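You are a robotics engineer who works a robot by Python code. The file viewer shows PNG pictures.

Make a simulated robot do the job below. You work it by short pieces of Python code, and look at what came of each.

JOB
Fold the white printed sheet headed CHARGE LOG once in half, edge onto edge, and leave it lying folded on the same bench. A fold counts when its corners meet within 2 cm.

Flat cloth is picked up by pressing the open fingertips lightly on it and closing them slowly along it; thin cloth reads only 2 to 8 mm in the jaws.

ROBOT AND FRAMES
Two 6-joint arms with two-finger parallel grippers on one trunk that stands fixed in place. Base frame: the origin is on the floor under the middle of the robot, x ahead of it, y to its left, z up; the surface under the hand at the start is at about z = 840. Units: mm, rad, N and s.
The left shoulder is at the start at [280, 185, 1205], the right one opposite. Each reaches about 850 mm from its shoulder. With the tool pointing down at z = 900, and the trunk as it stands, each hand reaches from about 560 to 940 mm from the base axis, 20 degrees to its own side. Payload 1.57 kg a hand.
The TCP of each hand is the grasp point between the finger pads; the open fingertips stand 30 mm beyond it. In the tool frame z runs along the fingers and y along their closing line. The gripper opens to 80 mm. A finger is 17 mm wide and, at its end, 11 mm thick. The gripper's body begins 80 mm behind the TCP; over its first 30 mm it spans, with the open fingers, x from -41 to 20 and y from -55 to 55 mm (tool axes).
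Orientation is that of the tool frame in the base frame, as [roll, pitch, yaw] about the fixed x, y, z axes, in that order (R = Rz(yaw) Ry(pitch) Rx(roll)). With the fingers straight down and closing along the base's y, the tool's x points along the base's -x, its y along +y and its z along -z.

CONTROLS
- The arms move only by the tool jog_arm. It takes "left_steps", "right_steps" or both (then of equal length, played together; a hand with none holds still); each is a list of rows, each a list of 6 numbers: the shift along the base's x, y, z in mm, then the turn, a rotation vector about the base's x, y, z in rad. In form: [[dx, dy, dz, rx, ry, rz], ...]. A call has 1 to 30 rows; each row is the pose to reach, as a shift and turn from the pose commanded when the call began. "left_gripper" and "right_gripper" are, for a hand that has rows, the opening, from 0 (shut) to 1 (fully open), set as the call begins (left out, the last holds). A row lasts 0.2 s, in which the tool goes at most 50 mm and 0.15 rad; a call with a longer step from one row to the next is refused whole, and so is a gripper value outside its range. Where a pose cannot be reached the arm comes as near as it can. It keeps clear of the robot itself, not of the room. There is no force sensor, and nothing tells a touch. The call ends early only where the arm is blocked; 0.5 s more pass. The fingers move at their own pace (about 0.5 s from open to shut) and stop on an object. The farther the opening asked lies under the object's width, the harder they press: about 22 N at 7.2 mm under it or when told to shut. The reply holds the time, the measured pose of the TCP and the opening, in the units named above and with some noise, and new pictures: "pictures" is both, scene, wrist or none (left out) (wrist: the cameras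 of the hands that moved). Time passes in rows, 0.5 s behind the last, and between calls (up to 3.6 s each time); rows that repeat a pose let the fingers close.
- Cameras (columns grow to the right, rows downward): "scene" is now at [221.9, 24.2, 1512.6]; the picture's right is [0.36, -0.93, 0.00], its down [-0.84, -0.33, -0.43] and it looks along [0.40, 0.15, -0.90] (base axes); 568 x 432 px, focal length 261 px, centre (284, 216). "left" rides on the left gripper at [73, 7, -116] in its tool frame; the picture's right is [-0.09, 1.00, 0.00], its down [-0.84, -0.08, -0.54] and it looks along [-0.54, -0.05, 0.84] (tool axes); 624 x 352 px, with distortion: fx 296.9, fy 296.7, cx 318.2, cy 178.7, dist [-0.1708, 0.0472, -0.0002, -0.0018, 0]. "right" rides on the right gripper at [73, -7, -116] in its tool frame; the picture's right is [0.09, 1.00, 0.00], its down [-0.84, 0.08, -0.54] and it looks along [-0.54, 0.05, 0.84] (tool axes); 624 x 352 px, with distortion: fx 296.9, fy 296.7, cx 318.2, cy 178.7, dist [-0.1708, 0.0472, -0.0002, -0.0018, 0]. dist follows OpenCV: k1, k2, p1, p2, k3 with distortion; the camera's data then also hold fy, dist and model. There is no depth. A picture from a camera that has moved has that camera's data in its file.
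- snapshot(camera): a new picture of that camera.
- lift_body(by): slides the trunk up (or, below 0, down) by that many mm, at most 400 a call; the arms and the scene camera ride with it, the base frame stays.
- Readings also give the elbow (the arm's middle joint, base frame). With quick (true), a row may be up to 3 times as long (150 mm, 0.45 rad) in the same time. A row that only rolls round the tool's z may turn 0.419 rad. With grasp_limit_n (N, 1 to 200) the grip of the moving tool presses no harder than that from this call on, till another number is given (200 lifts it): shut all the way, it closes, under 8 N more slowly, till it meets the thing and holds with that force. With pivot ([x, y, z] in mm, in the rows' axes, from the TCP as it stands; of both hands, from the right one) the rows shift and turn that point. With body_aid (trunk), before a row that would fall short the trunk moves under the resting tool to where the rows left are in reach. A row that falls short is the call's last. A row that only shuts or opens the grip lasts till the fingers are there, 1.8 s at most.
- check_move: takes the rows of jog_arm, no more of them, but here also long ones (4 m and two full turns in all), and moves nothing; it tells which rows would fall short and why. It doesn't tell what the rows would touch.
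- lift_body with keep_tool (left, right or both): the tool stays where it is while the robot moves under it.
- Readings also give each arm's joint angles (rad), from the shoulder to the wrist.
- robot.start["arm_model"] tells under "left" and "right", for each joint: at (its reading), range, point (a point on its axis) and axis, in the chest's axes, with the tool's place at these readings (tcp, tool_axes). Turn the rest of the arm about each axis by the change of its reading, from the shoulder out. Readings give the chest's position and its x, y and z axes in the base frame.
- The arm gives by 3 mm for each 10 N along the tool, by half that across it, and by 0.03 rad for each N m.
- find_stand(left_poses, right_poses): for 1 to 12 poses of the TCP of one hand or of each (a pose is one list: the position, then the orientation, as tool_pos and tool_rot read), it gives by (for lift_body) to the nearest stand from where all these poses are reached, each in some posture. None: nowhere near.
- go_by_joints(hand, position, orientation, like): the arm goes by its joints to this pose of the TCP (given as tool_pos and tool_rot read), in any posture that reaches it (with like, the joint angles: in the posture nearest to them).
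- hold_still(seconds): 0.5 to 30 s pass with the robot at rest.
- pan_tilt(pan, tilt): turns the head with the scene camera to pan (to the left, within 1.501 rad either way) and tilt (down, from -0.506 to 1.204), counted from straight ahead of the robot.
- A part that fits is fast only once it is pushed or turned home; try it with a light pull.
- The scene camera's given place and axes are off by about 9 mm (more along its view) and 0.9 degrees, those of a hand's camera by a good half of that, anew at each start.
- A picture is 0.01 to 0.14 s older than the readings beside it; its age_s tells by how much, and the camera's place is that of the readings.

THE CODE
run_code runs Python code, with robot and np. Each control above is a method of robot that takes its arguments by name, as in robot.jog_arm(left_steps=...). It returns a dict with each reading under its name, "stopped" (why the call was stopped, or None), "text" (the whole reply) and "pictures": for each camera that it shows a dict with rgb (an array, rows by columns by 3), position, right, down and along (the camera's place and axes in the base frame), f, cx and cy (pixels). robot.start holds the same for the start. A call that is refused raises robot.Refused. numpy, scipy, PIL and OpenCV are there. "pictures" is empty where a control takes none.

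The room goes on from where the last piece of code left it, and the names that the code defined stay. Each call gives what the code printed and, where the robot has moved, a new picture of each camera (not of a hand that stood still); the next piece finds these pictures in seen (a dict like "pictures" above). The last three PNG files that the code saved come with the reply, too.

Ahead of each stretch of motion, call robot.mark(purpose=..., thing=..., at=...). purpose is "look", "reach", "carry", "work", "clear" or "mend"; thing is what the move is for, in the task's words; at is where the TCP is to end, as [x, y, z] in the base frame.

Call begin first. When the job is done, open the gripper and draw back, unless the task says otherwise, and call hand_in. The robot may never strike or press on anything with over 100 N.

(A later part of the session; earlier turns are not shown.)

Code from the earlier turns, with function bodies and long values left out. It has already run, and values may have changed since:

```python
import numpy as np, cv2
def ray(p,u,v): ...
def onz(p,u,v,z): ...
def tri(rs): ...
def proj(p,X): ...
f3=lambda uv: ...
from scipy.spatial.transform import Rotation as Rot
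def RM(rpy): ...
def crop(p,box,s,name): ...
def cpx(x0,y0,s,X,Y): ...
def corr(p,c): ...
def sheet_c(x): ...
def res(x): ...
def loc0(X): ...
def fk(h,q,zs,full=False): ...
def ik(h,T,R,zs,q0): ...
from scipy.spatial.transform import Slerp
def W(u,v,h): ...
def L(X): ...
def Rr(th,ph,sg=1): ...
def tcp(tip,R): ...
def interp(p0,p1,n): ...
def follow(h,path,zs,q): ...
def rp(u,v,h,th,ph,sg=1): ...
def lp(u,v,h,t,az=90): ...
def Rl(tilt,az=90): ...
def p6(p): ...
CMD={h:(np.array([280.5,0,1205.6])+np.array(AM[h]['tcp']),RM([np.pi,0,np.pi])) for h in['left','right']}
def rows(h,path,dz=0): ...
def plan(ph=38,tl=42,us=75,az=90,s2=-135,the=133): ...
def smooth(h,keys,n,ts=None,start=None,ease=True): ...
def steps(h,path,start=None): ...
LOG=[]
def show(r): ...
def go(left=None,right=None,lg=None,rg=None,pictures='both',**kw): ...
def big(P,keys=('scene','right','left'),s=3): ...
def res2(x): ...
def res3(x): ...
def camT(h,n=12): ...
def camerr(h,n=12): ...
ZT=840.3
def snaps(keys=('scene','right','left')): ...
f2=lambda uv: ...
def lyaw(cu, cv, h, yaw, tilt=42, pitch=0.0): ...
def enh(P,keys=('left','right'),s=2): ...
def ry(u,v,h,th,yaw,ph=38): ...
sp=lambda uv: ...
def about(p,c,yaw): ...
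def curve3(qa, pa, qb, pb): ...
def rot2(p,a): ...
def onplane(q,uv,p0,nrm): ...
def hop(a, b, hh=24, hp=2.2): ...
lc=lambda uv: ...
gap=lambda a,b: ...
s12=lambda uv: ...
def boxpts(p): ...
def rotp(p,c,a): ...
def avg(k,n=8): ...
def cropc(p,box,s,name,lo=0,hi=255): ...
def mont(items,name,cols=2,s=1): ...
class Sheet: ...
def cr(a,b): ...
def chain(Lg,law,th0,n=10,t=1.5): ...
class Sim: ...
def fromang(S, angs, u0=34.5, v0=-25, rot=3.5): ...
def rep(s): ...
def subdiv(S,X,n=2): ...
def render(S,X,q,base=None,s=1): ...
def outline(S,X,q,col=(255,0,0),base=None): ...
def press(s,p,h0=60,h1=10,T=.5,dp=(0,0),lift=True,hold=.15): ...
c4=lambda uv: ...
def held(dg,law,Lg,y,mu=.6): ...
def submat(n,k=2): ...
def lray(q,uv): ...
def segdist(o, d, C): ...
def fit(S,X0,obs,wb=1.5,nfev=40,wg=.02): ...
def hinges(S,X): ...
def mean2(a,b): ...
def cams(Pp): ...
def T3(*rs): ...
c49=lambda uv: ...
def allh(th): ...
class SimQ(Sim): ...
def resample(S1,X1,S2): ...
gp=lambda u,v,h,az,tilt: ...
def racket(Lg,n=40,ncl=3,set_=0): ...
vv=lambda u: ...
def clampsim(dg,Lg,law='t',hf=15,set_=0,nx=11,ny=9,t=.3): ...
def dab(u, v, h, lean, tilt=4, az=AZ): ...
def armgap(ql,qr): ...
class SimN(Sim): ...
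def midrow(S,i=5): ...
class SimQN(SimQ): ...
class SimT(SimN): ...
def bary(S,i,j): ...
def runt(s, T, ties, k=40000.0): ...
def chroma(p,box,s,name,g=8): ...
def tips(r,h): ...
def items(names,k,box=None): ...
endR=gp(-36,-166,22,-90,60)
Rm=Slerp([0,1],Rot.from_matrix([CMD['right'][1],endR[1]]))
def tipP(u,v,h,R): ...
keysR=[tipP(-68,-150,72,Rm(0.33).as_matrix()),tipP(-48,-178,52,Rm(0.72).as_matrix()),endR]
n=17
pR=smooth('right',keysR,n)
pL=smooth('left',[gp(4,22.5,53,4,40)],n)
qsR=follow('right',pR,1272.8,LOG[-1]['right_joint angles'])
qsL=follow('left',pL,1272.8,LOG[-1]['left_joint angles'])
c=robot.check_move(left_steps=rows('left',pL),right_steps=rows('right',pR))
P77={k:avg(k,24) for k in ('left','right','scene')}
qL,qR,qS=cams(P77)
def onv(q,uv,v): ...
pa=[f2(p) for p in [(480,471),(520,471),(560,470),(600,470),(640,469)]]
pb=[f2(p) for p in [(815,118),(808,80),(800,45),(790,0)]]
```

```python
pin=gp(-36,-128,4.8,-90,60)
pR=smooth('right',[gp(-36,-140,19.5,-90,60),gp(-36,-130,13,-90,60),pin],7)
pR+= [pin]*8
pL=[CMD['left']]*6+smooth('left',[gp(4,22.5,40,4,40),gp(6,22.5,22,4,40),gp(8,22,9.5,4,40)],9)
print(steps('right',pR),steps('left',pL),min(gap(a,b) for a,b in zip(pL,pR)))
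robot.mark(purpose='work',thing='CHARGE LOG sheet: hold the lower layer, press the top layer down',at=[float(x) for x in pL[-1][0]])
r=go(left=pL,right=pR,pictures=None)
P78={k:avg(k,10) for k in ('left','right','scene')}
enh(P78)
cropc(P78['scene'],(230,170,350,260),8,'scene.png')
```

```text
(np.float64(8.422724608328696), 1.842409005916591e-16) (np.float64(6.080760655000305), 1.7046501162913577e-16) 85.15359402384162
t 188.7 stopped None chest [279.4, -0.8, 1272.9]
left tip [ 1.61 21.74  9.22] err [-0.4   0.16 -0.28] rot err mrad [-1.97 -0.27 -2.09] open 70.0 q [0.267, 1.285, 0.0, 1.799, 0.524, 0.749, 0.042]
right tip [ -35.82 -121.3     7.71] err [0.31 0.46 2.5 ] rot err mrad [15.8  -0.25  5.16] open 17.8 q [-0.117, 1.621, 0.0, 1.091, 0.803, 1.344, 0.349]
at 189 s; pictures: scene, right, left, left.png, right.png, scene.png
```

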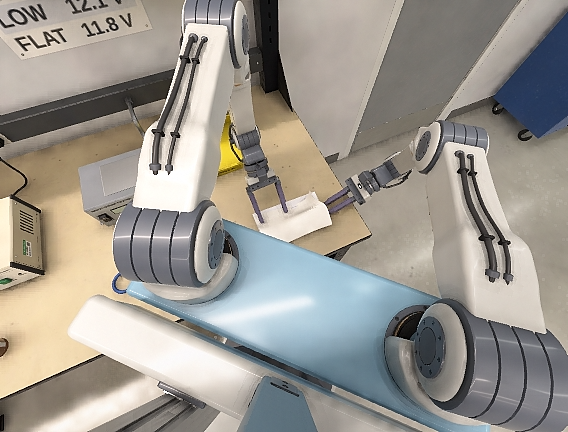

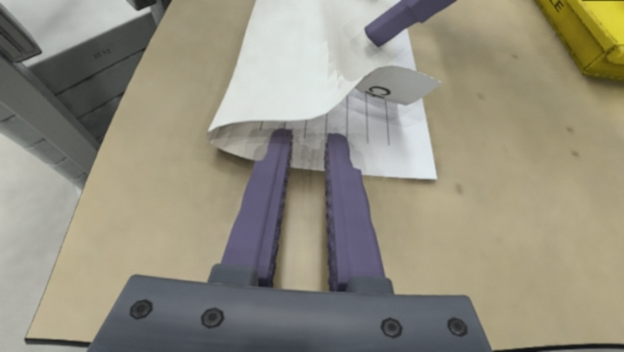

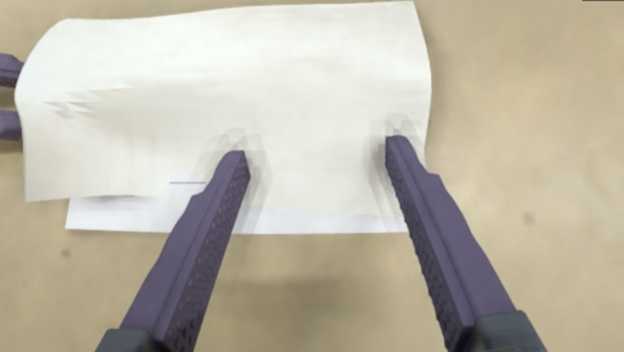

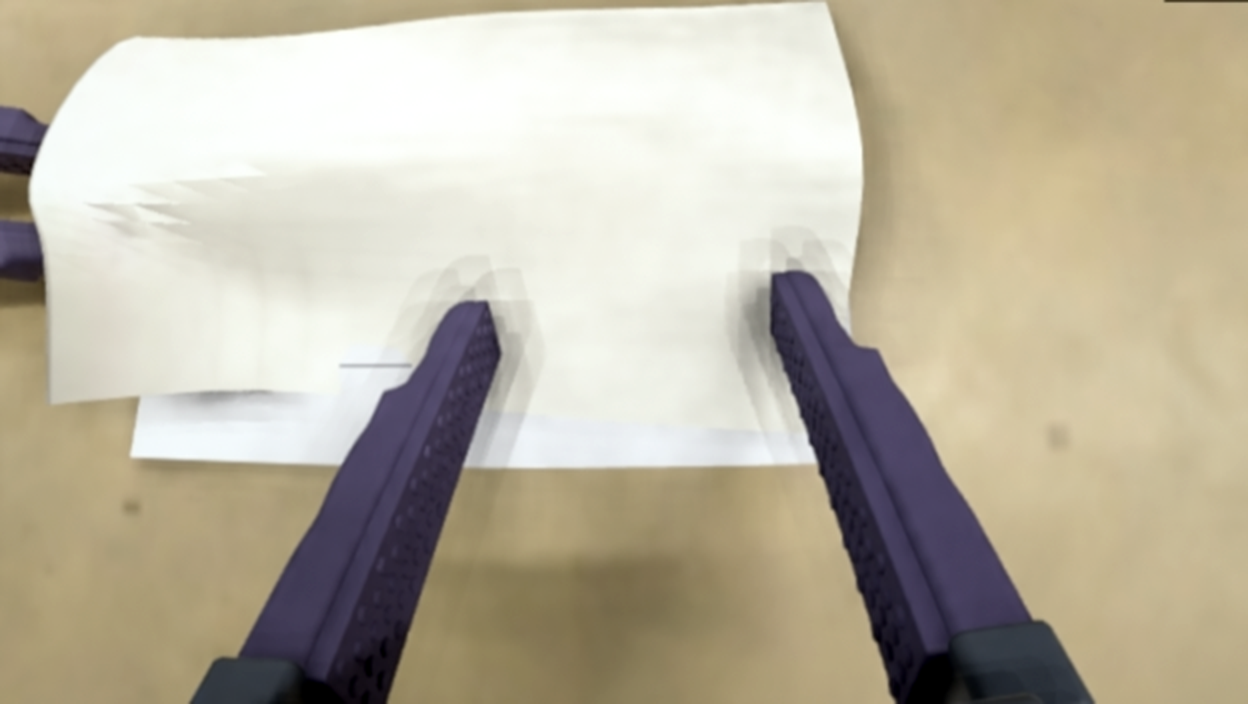

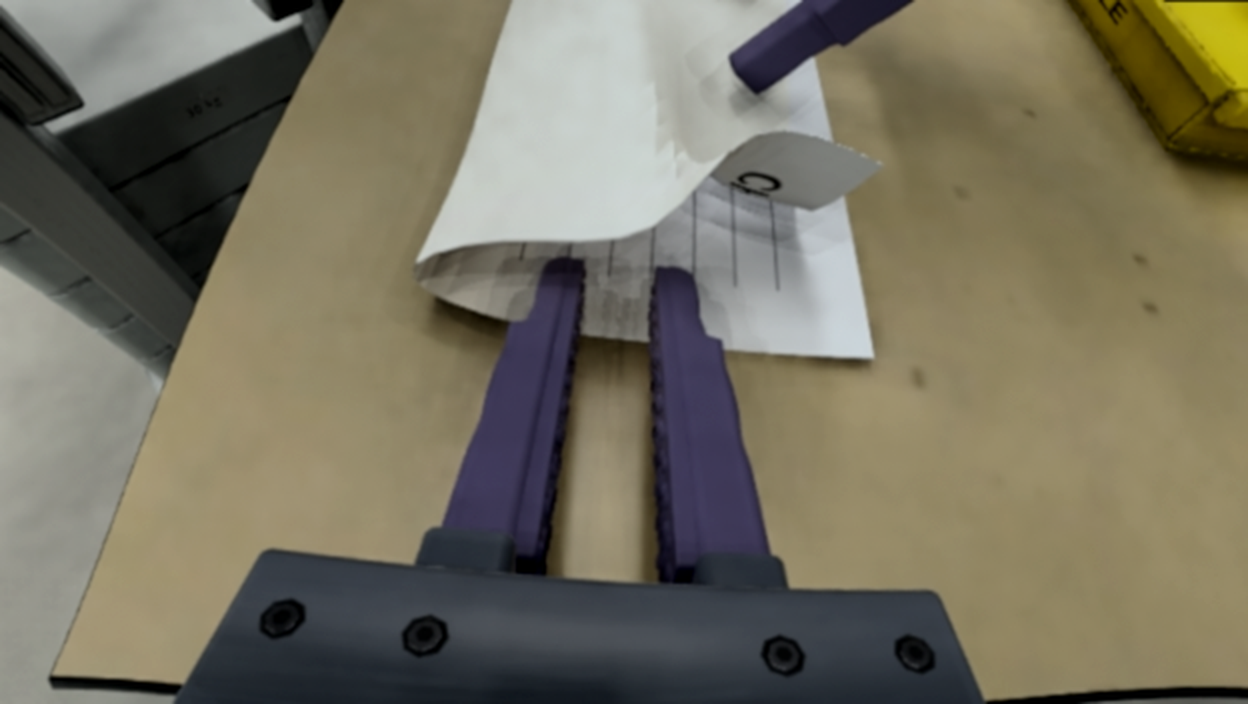

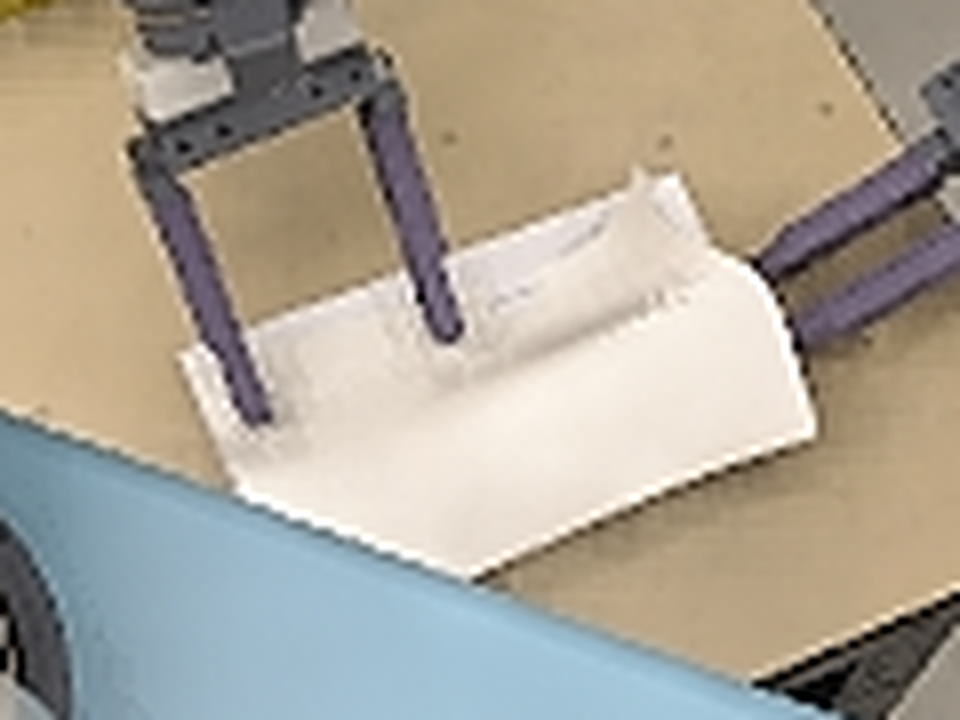

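```python
P78={k:avg(k,16) for k in ('left','right','scene')}
qL,qR,qS=cams(P78)
chroma(P78['left'],(10,130,460,270),3,'a.png')
cropc(P78['scene'],(245,200,285,240),22,'c.png',120,255)
cropc(P78['right'],(200,0,460,190),5,'b.png',70,230)
print('B',T3((qL,f2((131,457))),(qR,f2((874,360)))),'C',T3((qL,f2((50,404))),(qR,f2((884,165)))))
for p in [(300,392),(335,395),(500,411),(600,420),(700,428),(790,432)]: print('top edge',np.round(L(onz(qL,*f2(p),ZT+1.5)),1))
for p in [(330,466),(480,468),(640,467),(815,464)]: print('bot edge',np.round(L(onz(qL,*f2(p),ZT+1)),1))
for p in [(848,325),(850,300),(855,250),(862,170)]: print('left edge',[np.round(L(onz(qL,*f2(p),ZT+h)),1) for h in (2,12,25)])
print('A scene',np.round(L(onz(qS,*sp((178,356)),ZT+2)),1))
pa=[f2(p) for p in [(135,38),(90,70),(55,115),(35,160),(30,195),(42,250),(47,320)]]
pb=[f2(p) for p in [(416,265),(450,248),(520,242),(600,240),(650,228),(700,185),(745,142),(780,131),(830,141),(884,165)]]
for x,e in curve3(qL,pa,qR,pb): print('top right edge',np.round(x,1),e)
```

```text
B (array([  40.2, -135.8,    3.5]), [0.5, 0.5]) C (array([  26. , -107.7,   51.2]), [0.3, 0.3])
top edge [ 20.4 -76.1   1.5]
top edge [ 21.3 -64.4   1.5]
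top edge [ 26.1 -14.6   1.5]
top edge [28.7 12.7  1.5]
top edge [31.2 39.1  1.5]
top edge [32.7 62.6  1.5]
bot edge [ 41.7 -65.7   1. ]
bot edge [ 41.5 -20.3   1. ]
bot edge [41.2 23.2  1. ]
bot edge [41.2 69.1  1. ]
left edge [array([ 4.7, 79.3,  2. ]), array([ 6.4, 76.4, 12. ]), array([ 8.6, 72.6, 25. ])]
left edge [array([-2.1, 80.3,  2. ]), array([ 0. , 77.3, 12. ]), array([ 2.8, 73.5, 25. ])]
left edge [array([-16.1,  82.7,   2. ]), array([-13. ,  79.6,  12. ]), array([-9.1, 75.5, 25. ])]
left edge [array([-39.5,  86.8,   2. ]), array([-35. ,  83.4,  12. ]), array([-29.1,  79. ,  25. ])]
A scene [38.5 81.8  2. ]
top right edge [ -88.3 -131.1   23.8] 0.4
top right edge [ -70.6 -131.9   34.4] 0.0
top right edge [ -53.5 -133.5   40.1] 0.1
top right edge [ -38.6 -133.1   43.3] 0.0
top right edge [ -26.9 -127.5   47. ] 0.0
top right edge [  -8.8 -110.    55.2] 0.0
top right edge [   7.5 -106.3   55. ] 0.0
at 189 s; pictures: a.png, c.png, b.png
```

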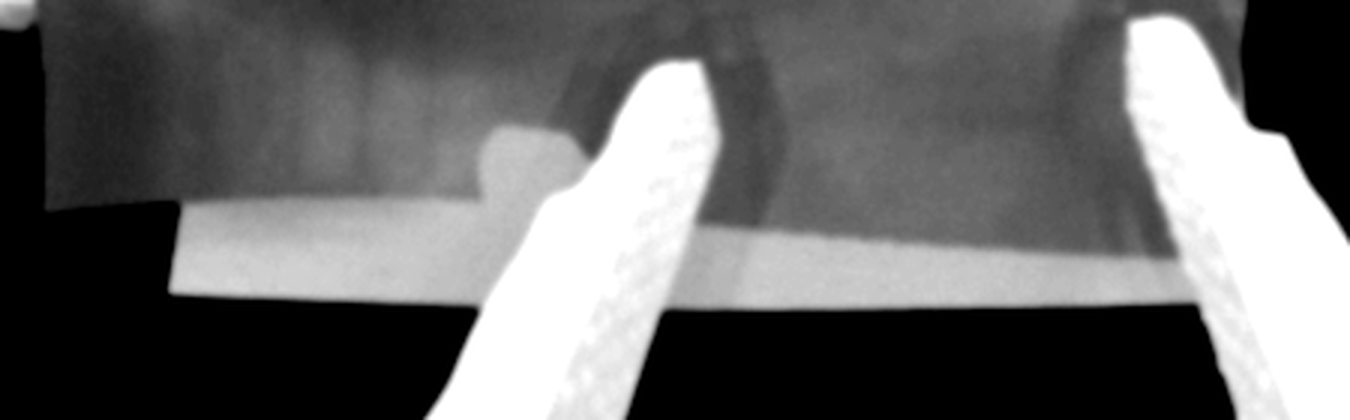

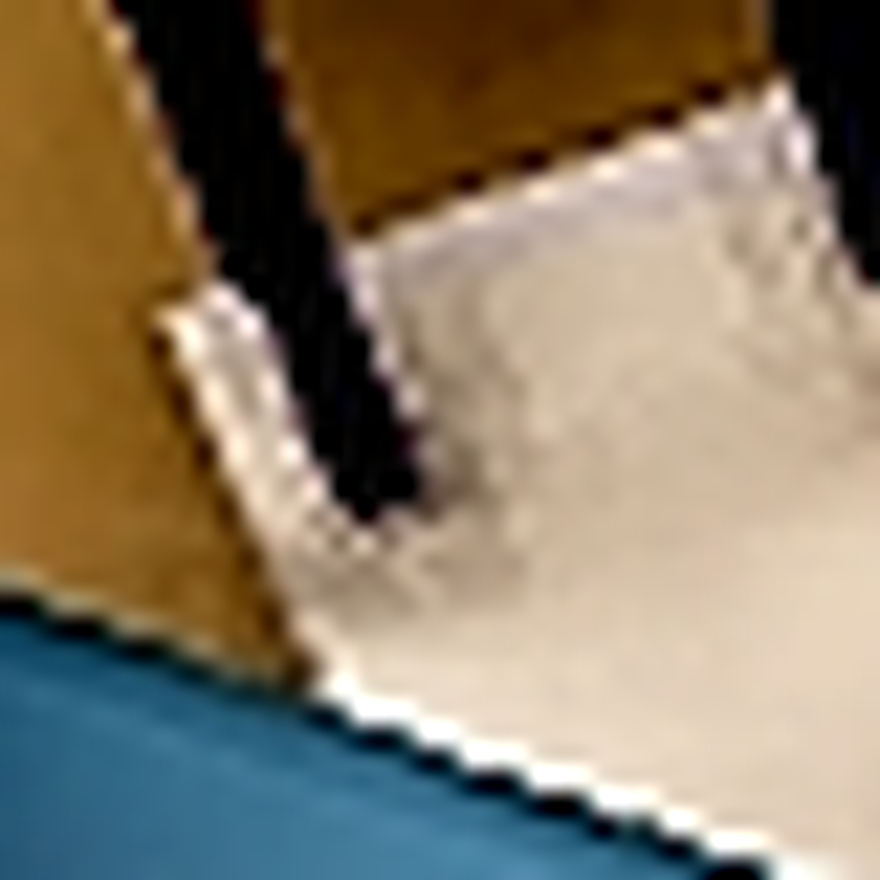

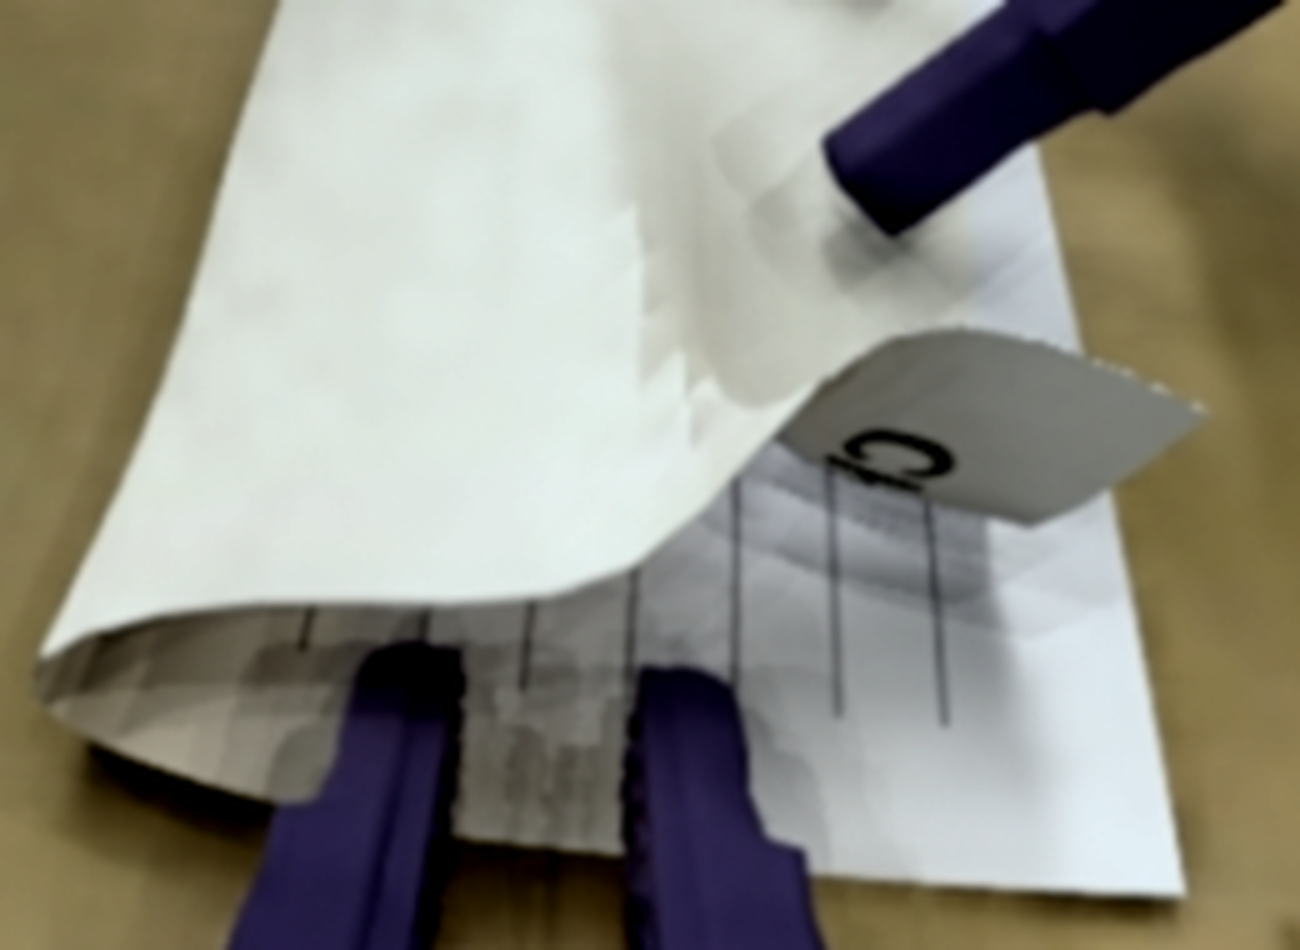

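```python
tgt=gp(24,22.5,9.0,7.5,40)
path=smooth('left',[tgt],10)
print(steps('left',path),min(gap(p,CMD['right']) for p in path))
robot.mark(purpose='mend',thing='top layer of the CHARGE LOG sheet, edge onto edge',at=[float(x) for x in tgt[0]])
r=go(left=path,pictures=None)
P79={k:avg(k,10) for k in ('left','right','scene')}
enh(P79)
cropc(P79['scene'],(230,170,350,260),8,'scene.png')
```

```text
(np.float64(1.9815353984536261), 0.0075747289536554135) 83.81829842959438
t 191.0 stopped None chest [279.4, -0.8, 1272.9]
left tip [17.84 21.43  7.47] err [-0.15 -0.28 -1.58] rot err mrad [-2.34  2.59 -2.17] open 70.0 q [0.307, 1.292, 0.0, 1.765, 0.527, 0.773, 0.063]
right tip [ -35.82 -121.3     7.71] err [0.31 0.46 2.5 ] rot err mrad [15.8  -0.25  5.16] open 17.8 q [-0.117, 1.621, 0.0, 1.093, 0.803, 1.344, 0.349]
at 191 s; pictures: scene, left, left.png, right.png, scene.png
```

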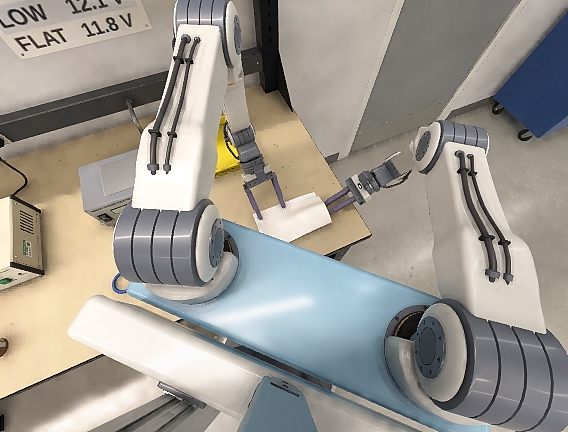

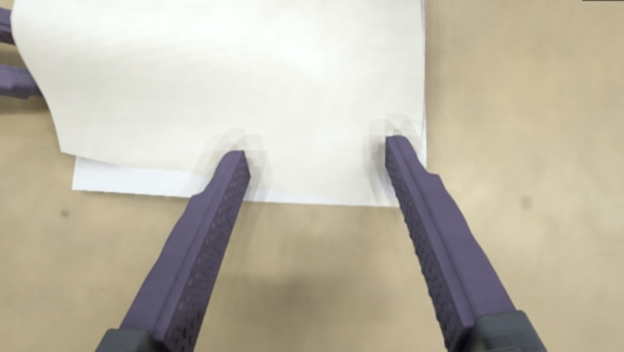

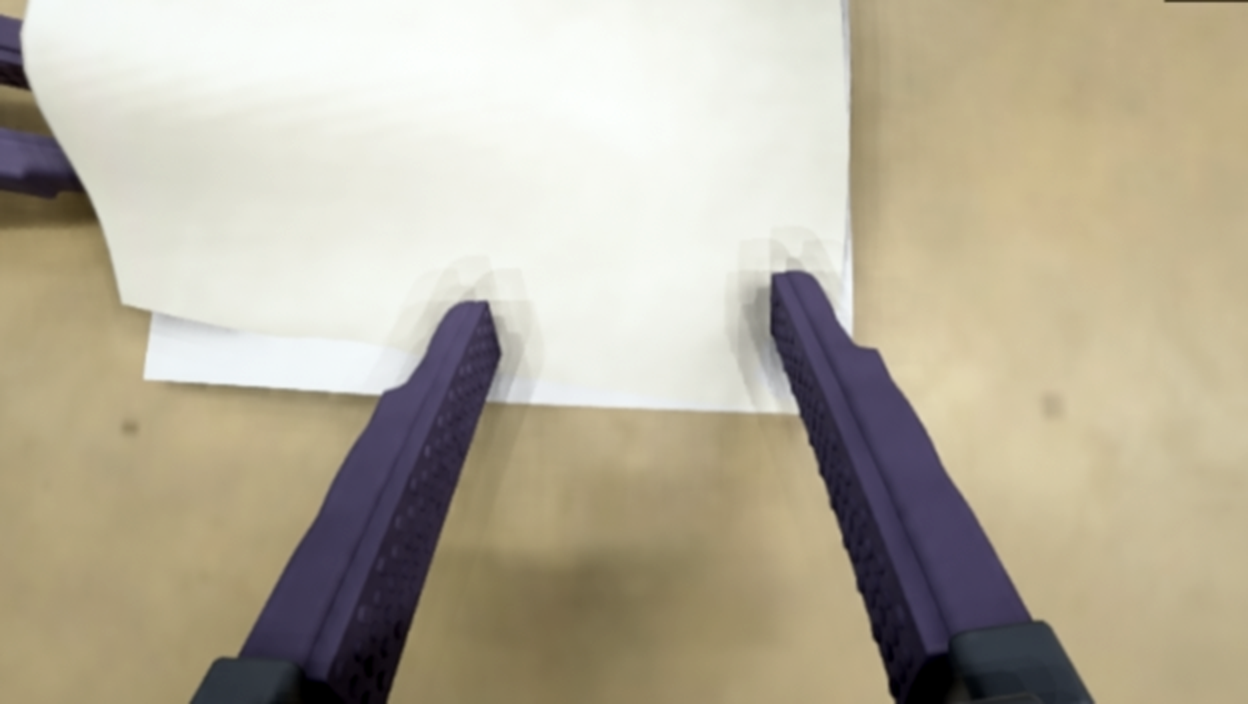

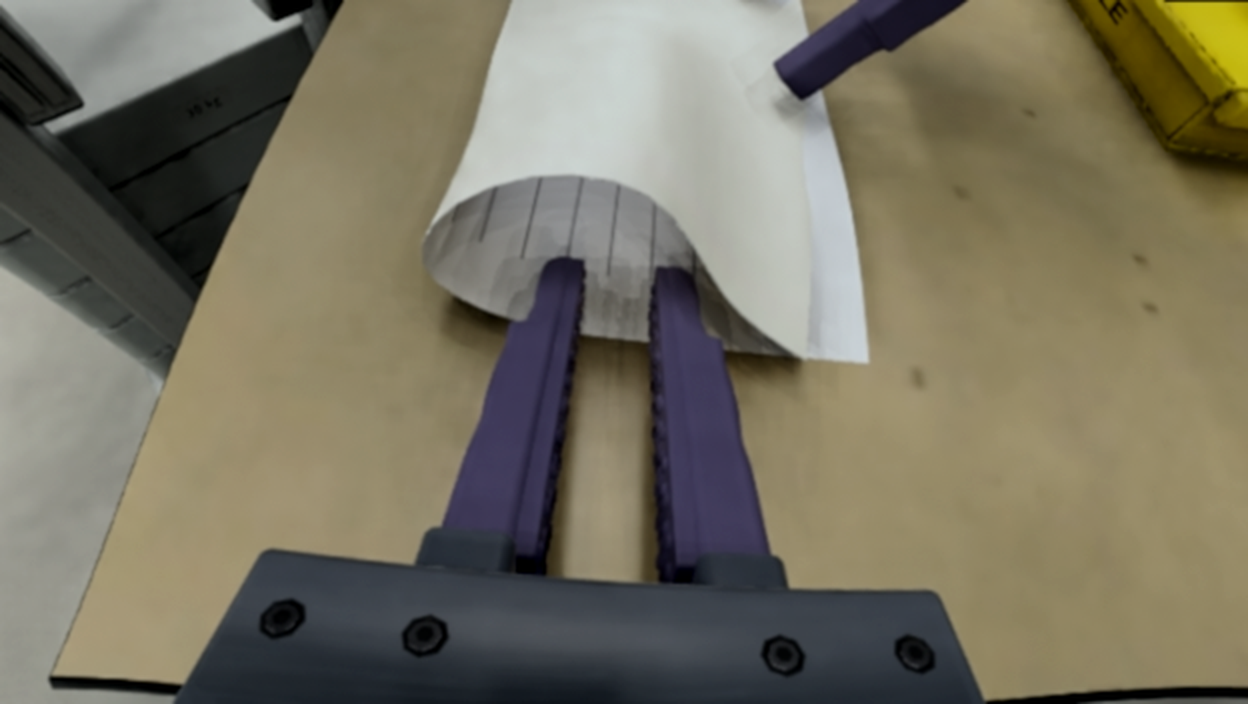

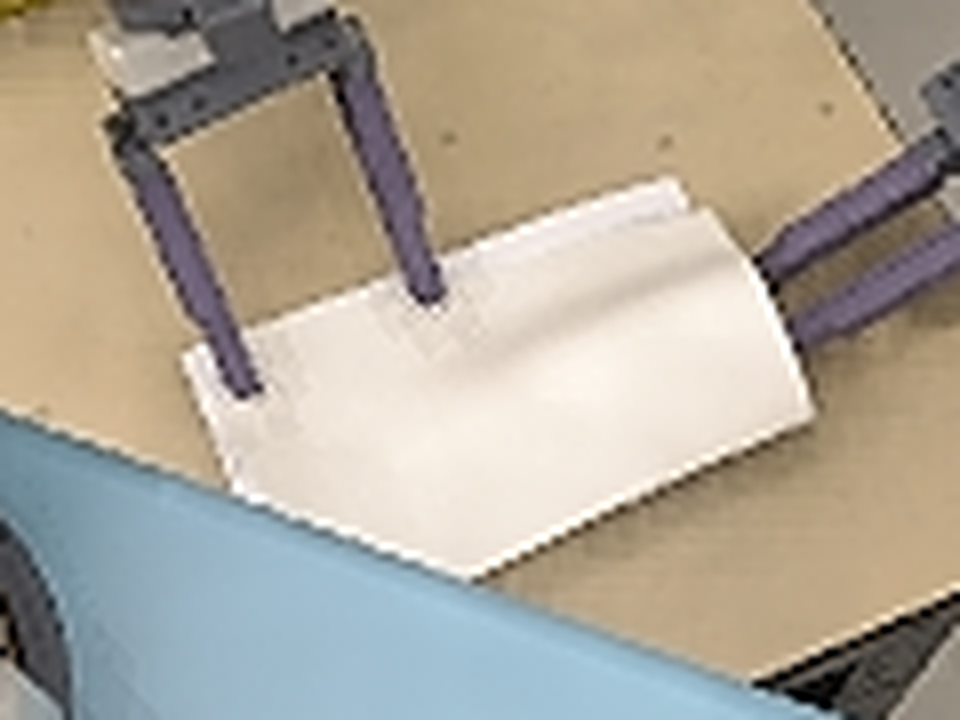

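```python
P79={k:avg(k,16) for k in ('left','right','scene')}
qL,qR,qS=cams(P79)
chroma(P79['left'],(10,100,460,240),3,'a.png')
cropc(P79['scene'],(245,200,285,245),20,'c.png',120,255)
cropc(P79['right'],(200,0,460,190),5,'b.png',70,230)
print('B',T3((qL,f2((144,379))),(qR,f2((869,363)))),'C',T3((qL,f2((122,304))),(qR,f2((805,360)))))
for p in [(240,331),(300,338),(400,346),(510,375),(600,390),(700,402)]: print('top edge',np.round(L(onz(qL,*f2(p),ZT+1.5)),1))
for p in [(260,386),(380,394),(490,402),(640,408),(797,414)]: print('bot edge',np.round(L(onz(qL,*f2(p),ZT+1)),1))
for p in [(853,330),(852,250),(850,100),(850,10)]: print('bottom left edge',[np.round(L(onz(qL,*f2(p),ZT+h)),1) for h in (1,)])
for p in [(838,305),(844,250),(848,150),(841,10)]: print('top left edge',[np.round(L(onz(qL,*f2(p),ZT+h)),1) for h in (2,12,25)])
print('A scene',np.round(L(onz(qS,*sp((180,358)),ZT+2)),1))
pa=[f2(p) for p in [(28,0),(21,35),(30,90),(55,140),(85,190),(108,250)]]
pb=[f2(p) for p in [(424,245),(445,212),(490,187),(560,175),(620,184),(665,210),(700,260),(735,305),(770,337),(805,360)]]
for x,e in curve3(qL,pa,qR,pb): print('top right edge',np.round(x,1),e)
pa=[f2(p) for p in [(160,315),(200,323),(240,331),(300,338),(360,343),(400,346)]]
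pb=[f2(p) for p in [(805,360),(809,300),(809,250),(806,200),(804,150),(806,110)]]
for x,e in curve3(qL,pa,qR,pb): print('top far edge',np.round(x,1),e)
pa=[f2(p) for p in [(200,382),(260,386),(320,390),(380,394),(490,402)]]
pb=[f2(p) for p in [(869,363),(862,290),(853,220),(842,170),(829,120),(815,70),(803,0)]]
for x,e in curve3(qL,pa,qR,pb): print('bottom far edge',np.round(x,1),e)
```

```text
B (array([  41.4, -134.9,   -0.5]), [1.3, 1.3]) C (array([  18.3, -140.1,    6.9]), [1.5, 1.5])
top edge [ 26.2 -98.3   1.5]
top edge [ 27.7 -76.5   1.5]
top edge [ 28.9 -43.9   1.5]
top edge [ 35.6 -11.    1.5]
top edge [38.5 13.8  1.5]
top edge [40.5 40.3  1.5]
bot edge [ 42.5 -89.1   1. ]
bot edge [ 42.7 -48.9   1. ]
bot edge [ 43.2 -16.3   1. ]
bot edge [42.8 24.6  1. ]
bot edge [42.6 65.9  1. ]
bottom left edge [array([19.7, 80.6,  1. ])]
bottom left edge [array([-2.5, 80.6,  1. ])]
bottom left edge [array([-48.3,  81.5,   1. ])]
bottom left edge [array([-79.8,  83.1,   1. ])]
top left edge [array([13.3, 76.3,  2. ]), array([15.5, 73.7, 12. ]), array([18.4, 70.3, 25. ])]
top left edge [array([-2.1, 78.1,  2. ]), array([ 1.1, 75.3, 12. ]), array([ 5.3, 71.8, 25. ])]
top left edge [array([-31.7,  79.9,   2. ]), array([-26.6,  77.1,  12. ]), array([-19.9,  73.4,  25. ])]
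top left edge [array([-78.8,  80. ,   2. ]), array([-70.7,  77.2,  12. ]), array([-60.1,  73.5,  25. ])]
A scene [37.4 81.3  2. ]
top right edge [ -47.4 -127.9   55.2] 0.0
top right edge [ -38.3 -128.4   54.9] 0.0
top right edge [ -27.3 -131.    49.7] 0.0
top right edge [ -19.  -134.5   40. ] 0.0
top right edge [  -9.6 -136.3   28.6] 0.1
top right edge [   4.6 -139.3   16. ] 0.0
top far edge [  20.9 -134.6   -2.5] 0.4
top far edge [  23.3 -119.3   -4.1] 0.0
top far edge [  25.4 -103.4   -4.4] 0.0
top far edge [ 27.  -80.   -3.3] 0.0
top far edge [ 28.1 -58.4  -1.8] 0.0
top far edge [ 28.7 -44.7  -0.2] 0.0
bottom far edge [  42.3 -115.2   -2.8] 0.0
bottom far edge [ 42.4 -90.4  -0.6] 0.0
bottom far edge [ 42.6 -69.1  -0.3] 0.0
bottom far edge [ 42.6 -50.1  -1.1] 0.0
bottom far edge [ 43.  -17.9  -3.9] 0.0
at 191 s; pictures: a.png, c.png, b.png
```

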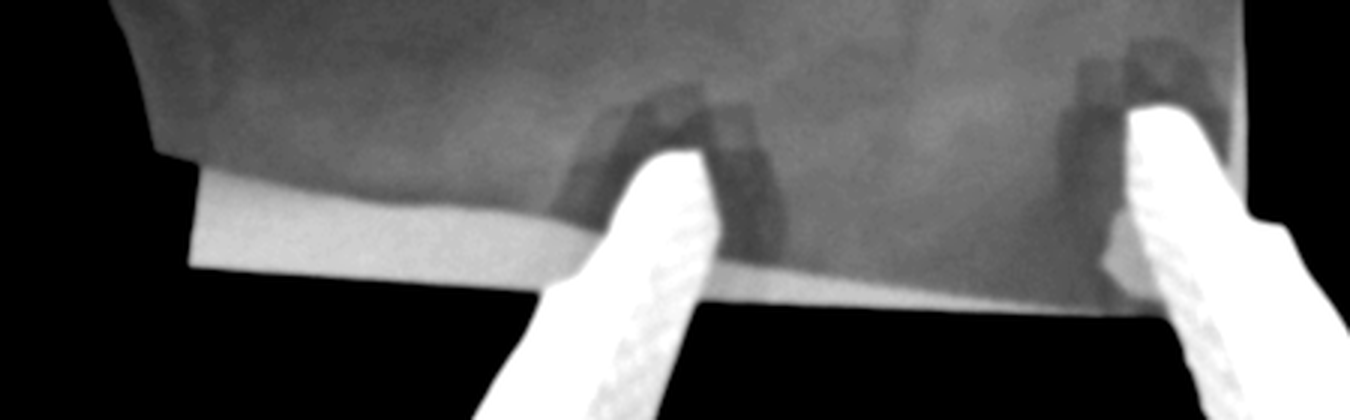

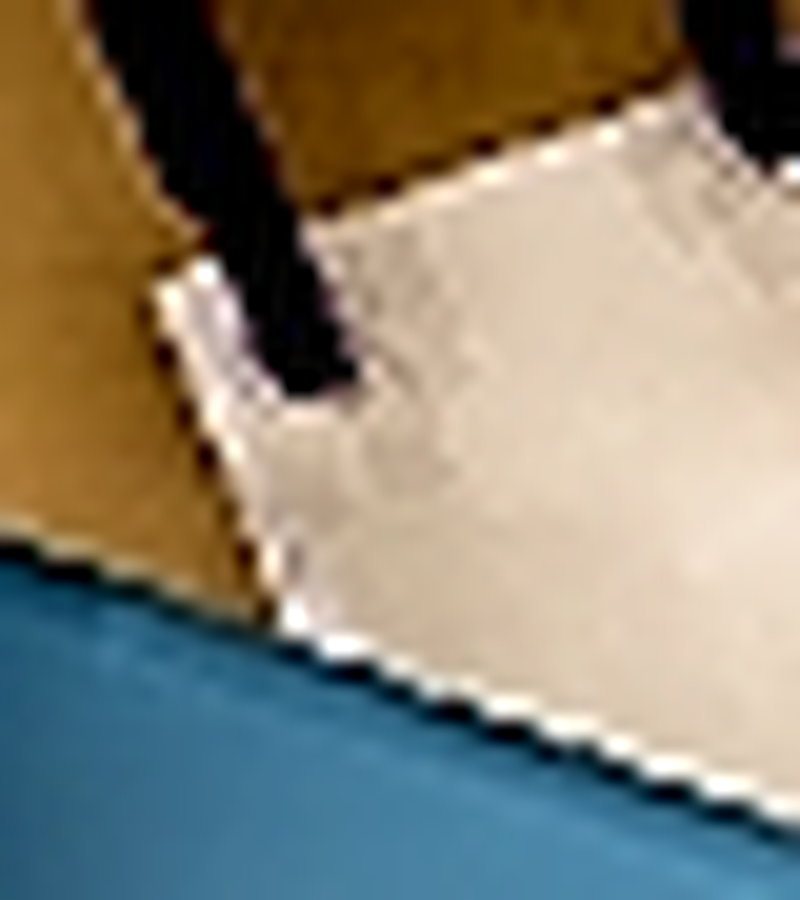

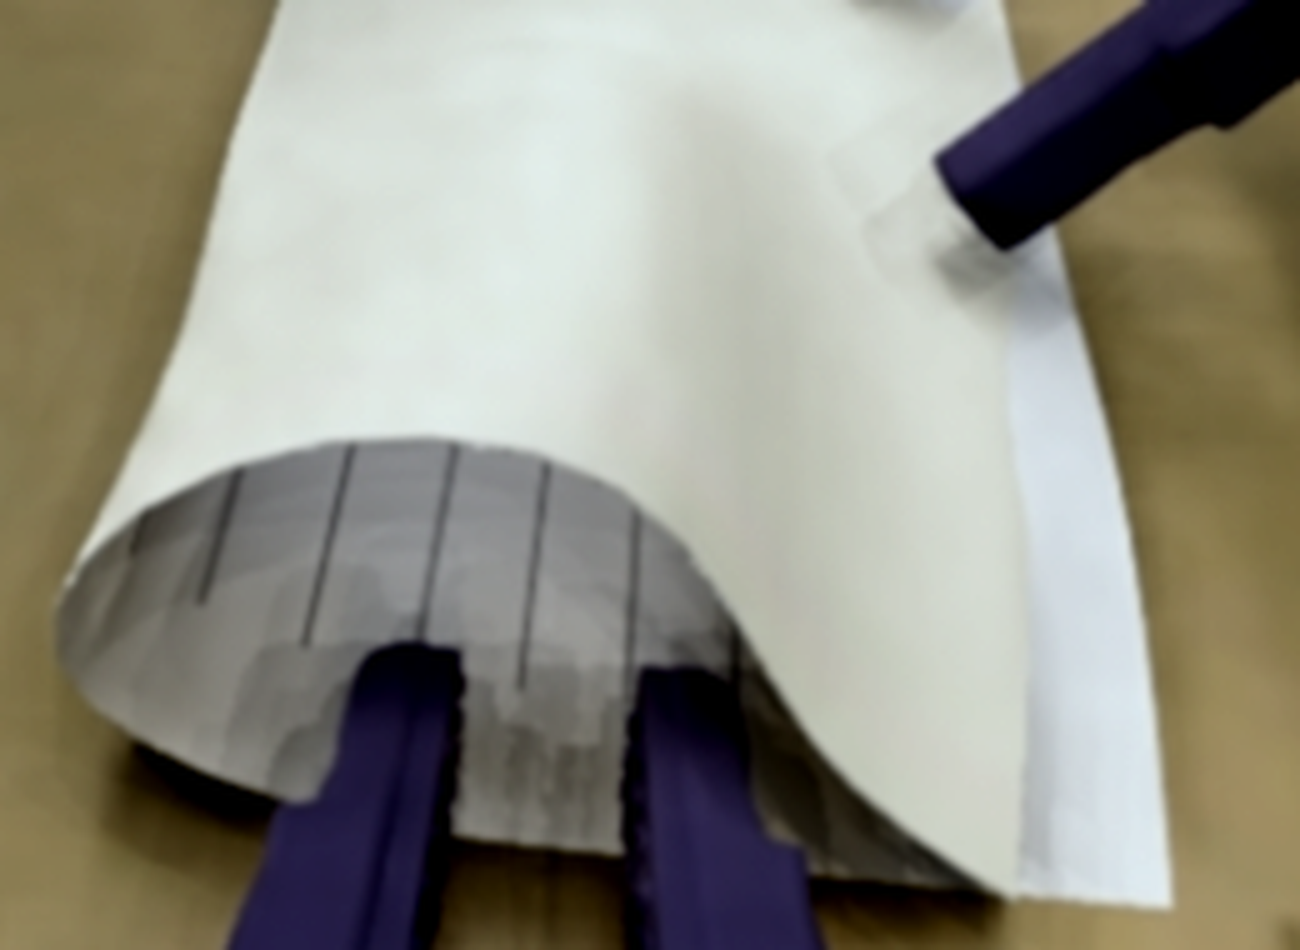

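```python
keys=[gp(25,22.5,22,7,40),gp(22,16,42,5,40),gp(13,-12,50,-2,40),gp(8,-35,46,-6,40)]
path=smooth('left',keys,12)
print(steps('left',path),min(gap(p,CMD['right']) for p in path))
qs=follow('left',path,1272.8,LOG[-1]['left_joint angles']);print(min(armgap(q,LOG[-1]['right_joint angles']) for q,e in qs),max(e for q,e in qs))
robot.mark(purpose='mend',thing='top layer of the CHARGE LOG sheet, its short right end',at=[float(x) for x in path[-1][0]])
r=go(left=path,pictures=None)
P80={k:avg(k,10) for k in ('left','right','scene')}
enh(P80)
cropc(P80['scene'],(230,170,350,260),8,'scene.png')
```

```text
(np.float64(10.243266915812276), 0.0332285779339453) 42.21552337298834
298.08054926138976 2.0694116377481426e-11
t 194.1 stopped None chest [279.4, -0.8, 1272.9]
left tip [  0.24 -34.14  43.82] err [-1.8   0.21 -2.18] rot err mrad [ 1.96 -0.34  1.11] open 70.0 q [0.086, 1.215, 0.0, 1.691, 0.45, 0.906, 0.162]
right tip [ -35.82 -121.3     7.71] err [0.31 0.46 2.5 ] rot err mrad [15.8  -0.25  5.16] open 17.8 q [-0.117, 1.621, 0.0, 1.093, 0.803, 1.344, 0.349]
at 194 s; pictures: scene, left, left.png, right.png, scene.png
```

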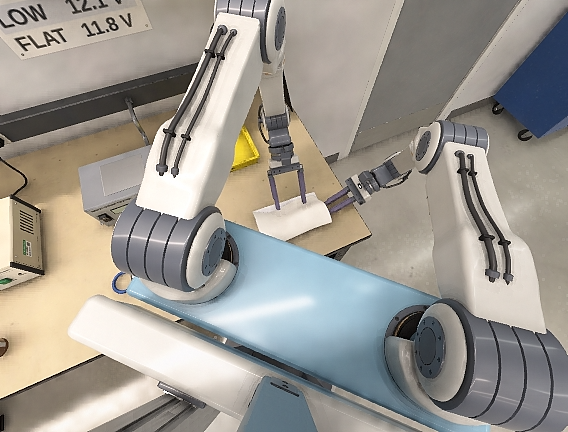

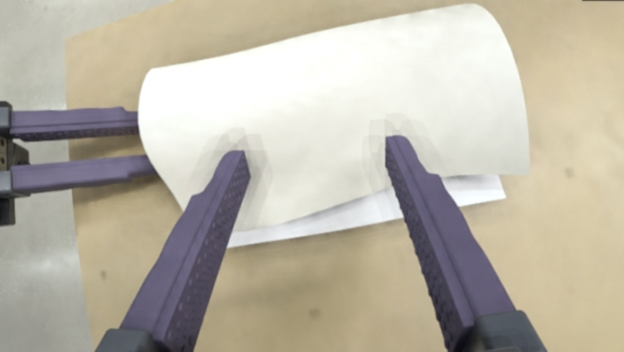

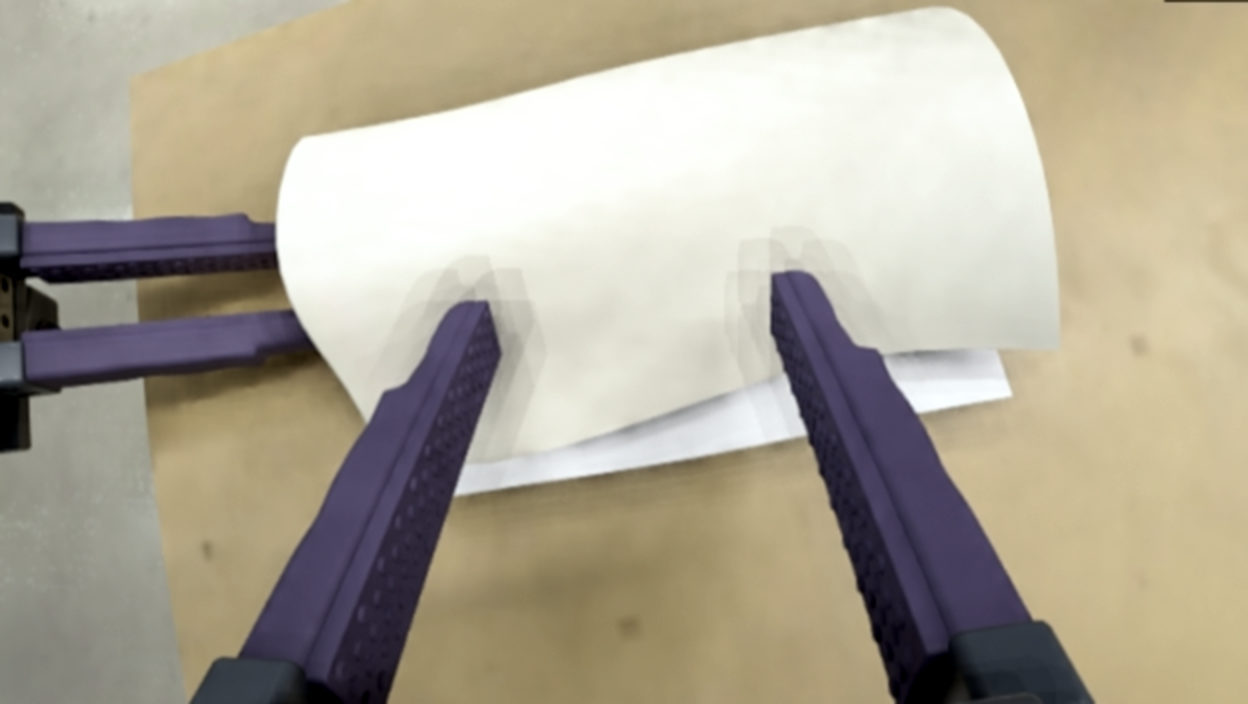

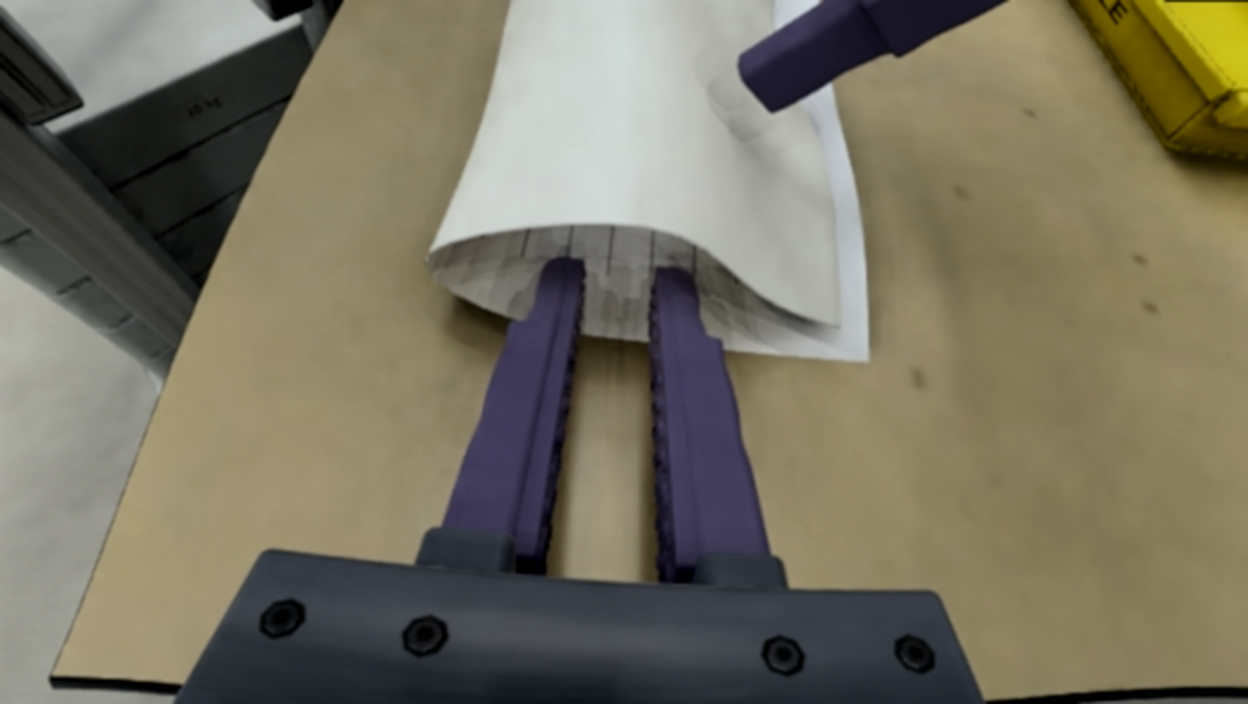

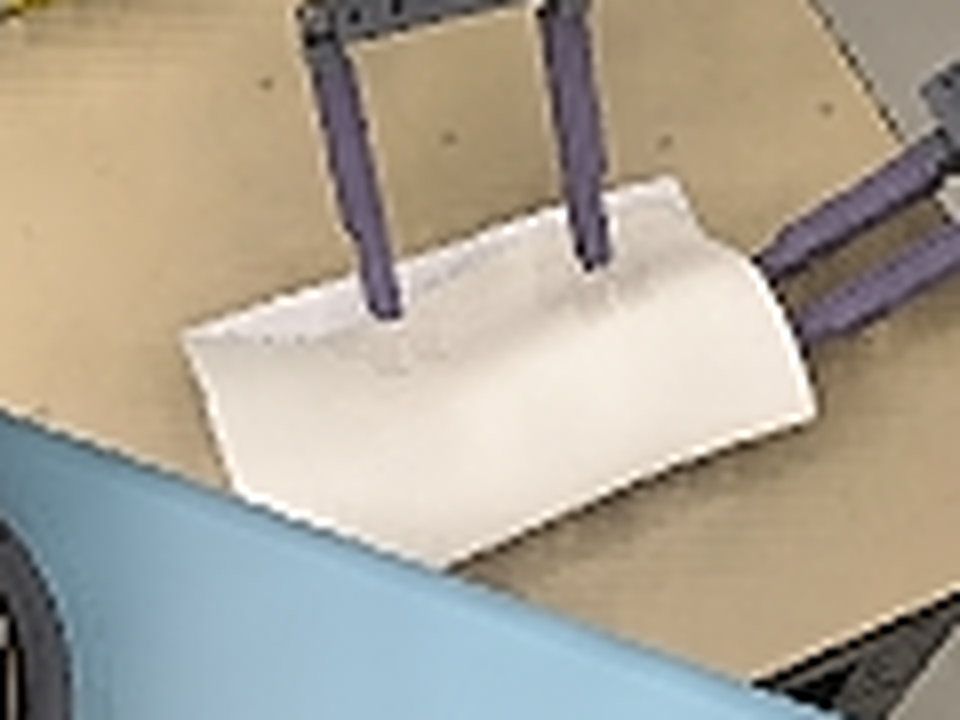

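```python
P80={k:avg(k,16) for k in ('left','right','scene')}
qL,qR,qS=cams(P80)
cropc(P80['left'],(200,130,560,270),4,'a.png',130,255)
cropc(P80['right'],(200,0,460,190),5,'b.png',70,230)
cropc(P80['scene'],(245,195,295,240),20,'c.png',120,255)
print('A',np.round(L(onz(qL,*f2((1012,396)),ZT+1)),1))
print('D',T3((qL,f2((1059,348))),(qS,sp((181,333)))))
for h in (20,25,30,35,40): print(h,np.round(L(onz(qL,*f2((1059,348)),ZT+h)),1))
print('C',[np.round(L(onz(qR,*f2((841,327)),ZT+h)),1) for h in (1,4,8)],'B',np.round(L(onz(qR,*f2((869,362)),ZT+1)),1))
pa=[f2(p) for p in [(480,463),(530,456),(580,441),(630,426),(680,409),(730,394),(770,381)]]
pb=[f2(p) for p in [(841,327),(838,260),(833,200),(822,150),(808,115),(785,60),(775,20),(775,0)]]
for x,e in curve3(qL,pa,qR,pb): print('top far edge',np.round(x,1),e)
for p in pa+[f2((890,354)),f2((940,349)),f2((1000,349))]: print([np.round(L(onz(qL,*p,ZT+h)),1) for h in (2,10)])
```

```text
A [43.4 84.3  1. ]
D (array([30.6, 80. , 37.5]), [0.8, 0.8])
20 [31.1 92.8 20. ]
25 [31.1 89.3 25. ]
30 [31.1 85.8 30. ]
35 [31.2 82.4 35. ]
40 [31.2 78.9 40. ]
C [array([  31.7, -124. ,    1. ]), array([  30.3, -125.9,    4. ]), array([  28.4, -128.5,    8. ])] B [  39.3 -135.3    1. ]
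top far edge [ 31.1 -92.7   8.5] 0.0
top far edge [ 31.6 -75.9   9.2] 0.0
top far edge [ 29.8 -58.9  11.5] 0.0
top far edge [ 28.  -42.9  10.4] 0.0
top far edge [ 25.8 -26.7   9.8] 0.0
top far edge [ 24.2 -10.5   8.2] 0.1
top far edge [22.6  2.6  8.5] 0.0
[array([ 31. , -94.9,   2. ]), array([ 31.1, -92.1,  10. ])]
[array([ 31.6, -77.7,   2. ]), array([ 31.6, -75.7,  10. ])]
[array([ 29.7, -60.5,   2. ]), array([ 29.8, -59.2,  10. ])]
[array([ 27.9, -43.6,   2. ]), array([ 28.1, -42.9,  10. ])]
[array([ 25.5, -26.7,   2. ]), array([ 25.8, -26.7,  10. ])]
[array([23.9, -9.9,  2. ]), array([ 24.2, -10.6,  10. ])]
[array([22.2,  3.7,  2. ]), array([22.6,  2.4, 10. ])]
[array([21.3, 44.8,  2. ]), array([21.7, 41.7, 10. ])]
[array([23. , 62.2,  2. ]), array([23.4, 58.4, 10. ])]
[array([27.1, 83.4,  2. ]), array([27.3, 78.7, 10. ])]
at 194 s; pictures: a.png, b.png, c.png
```

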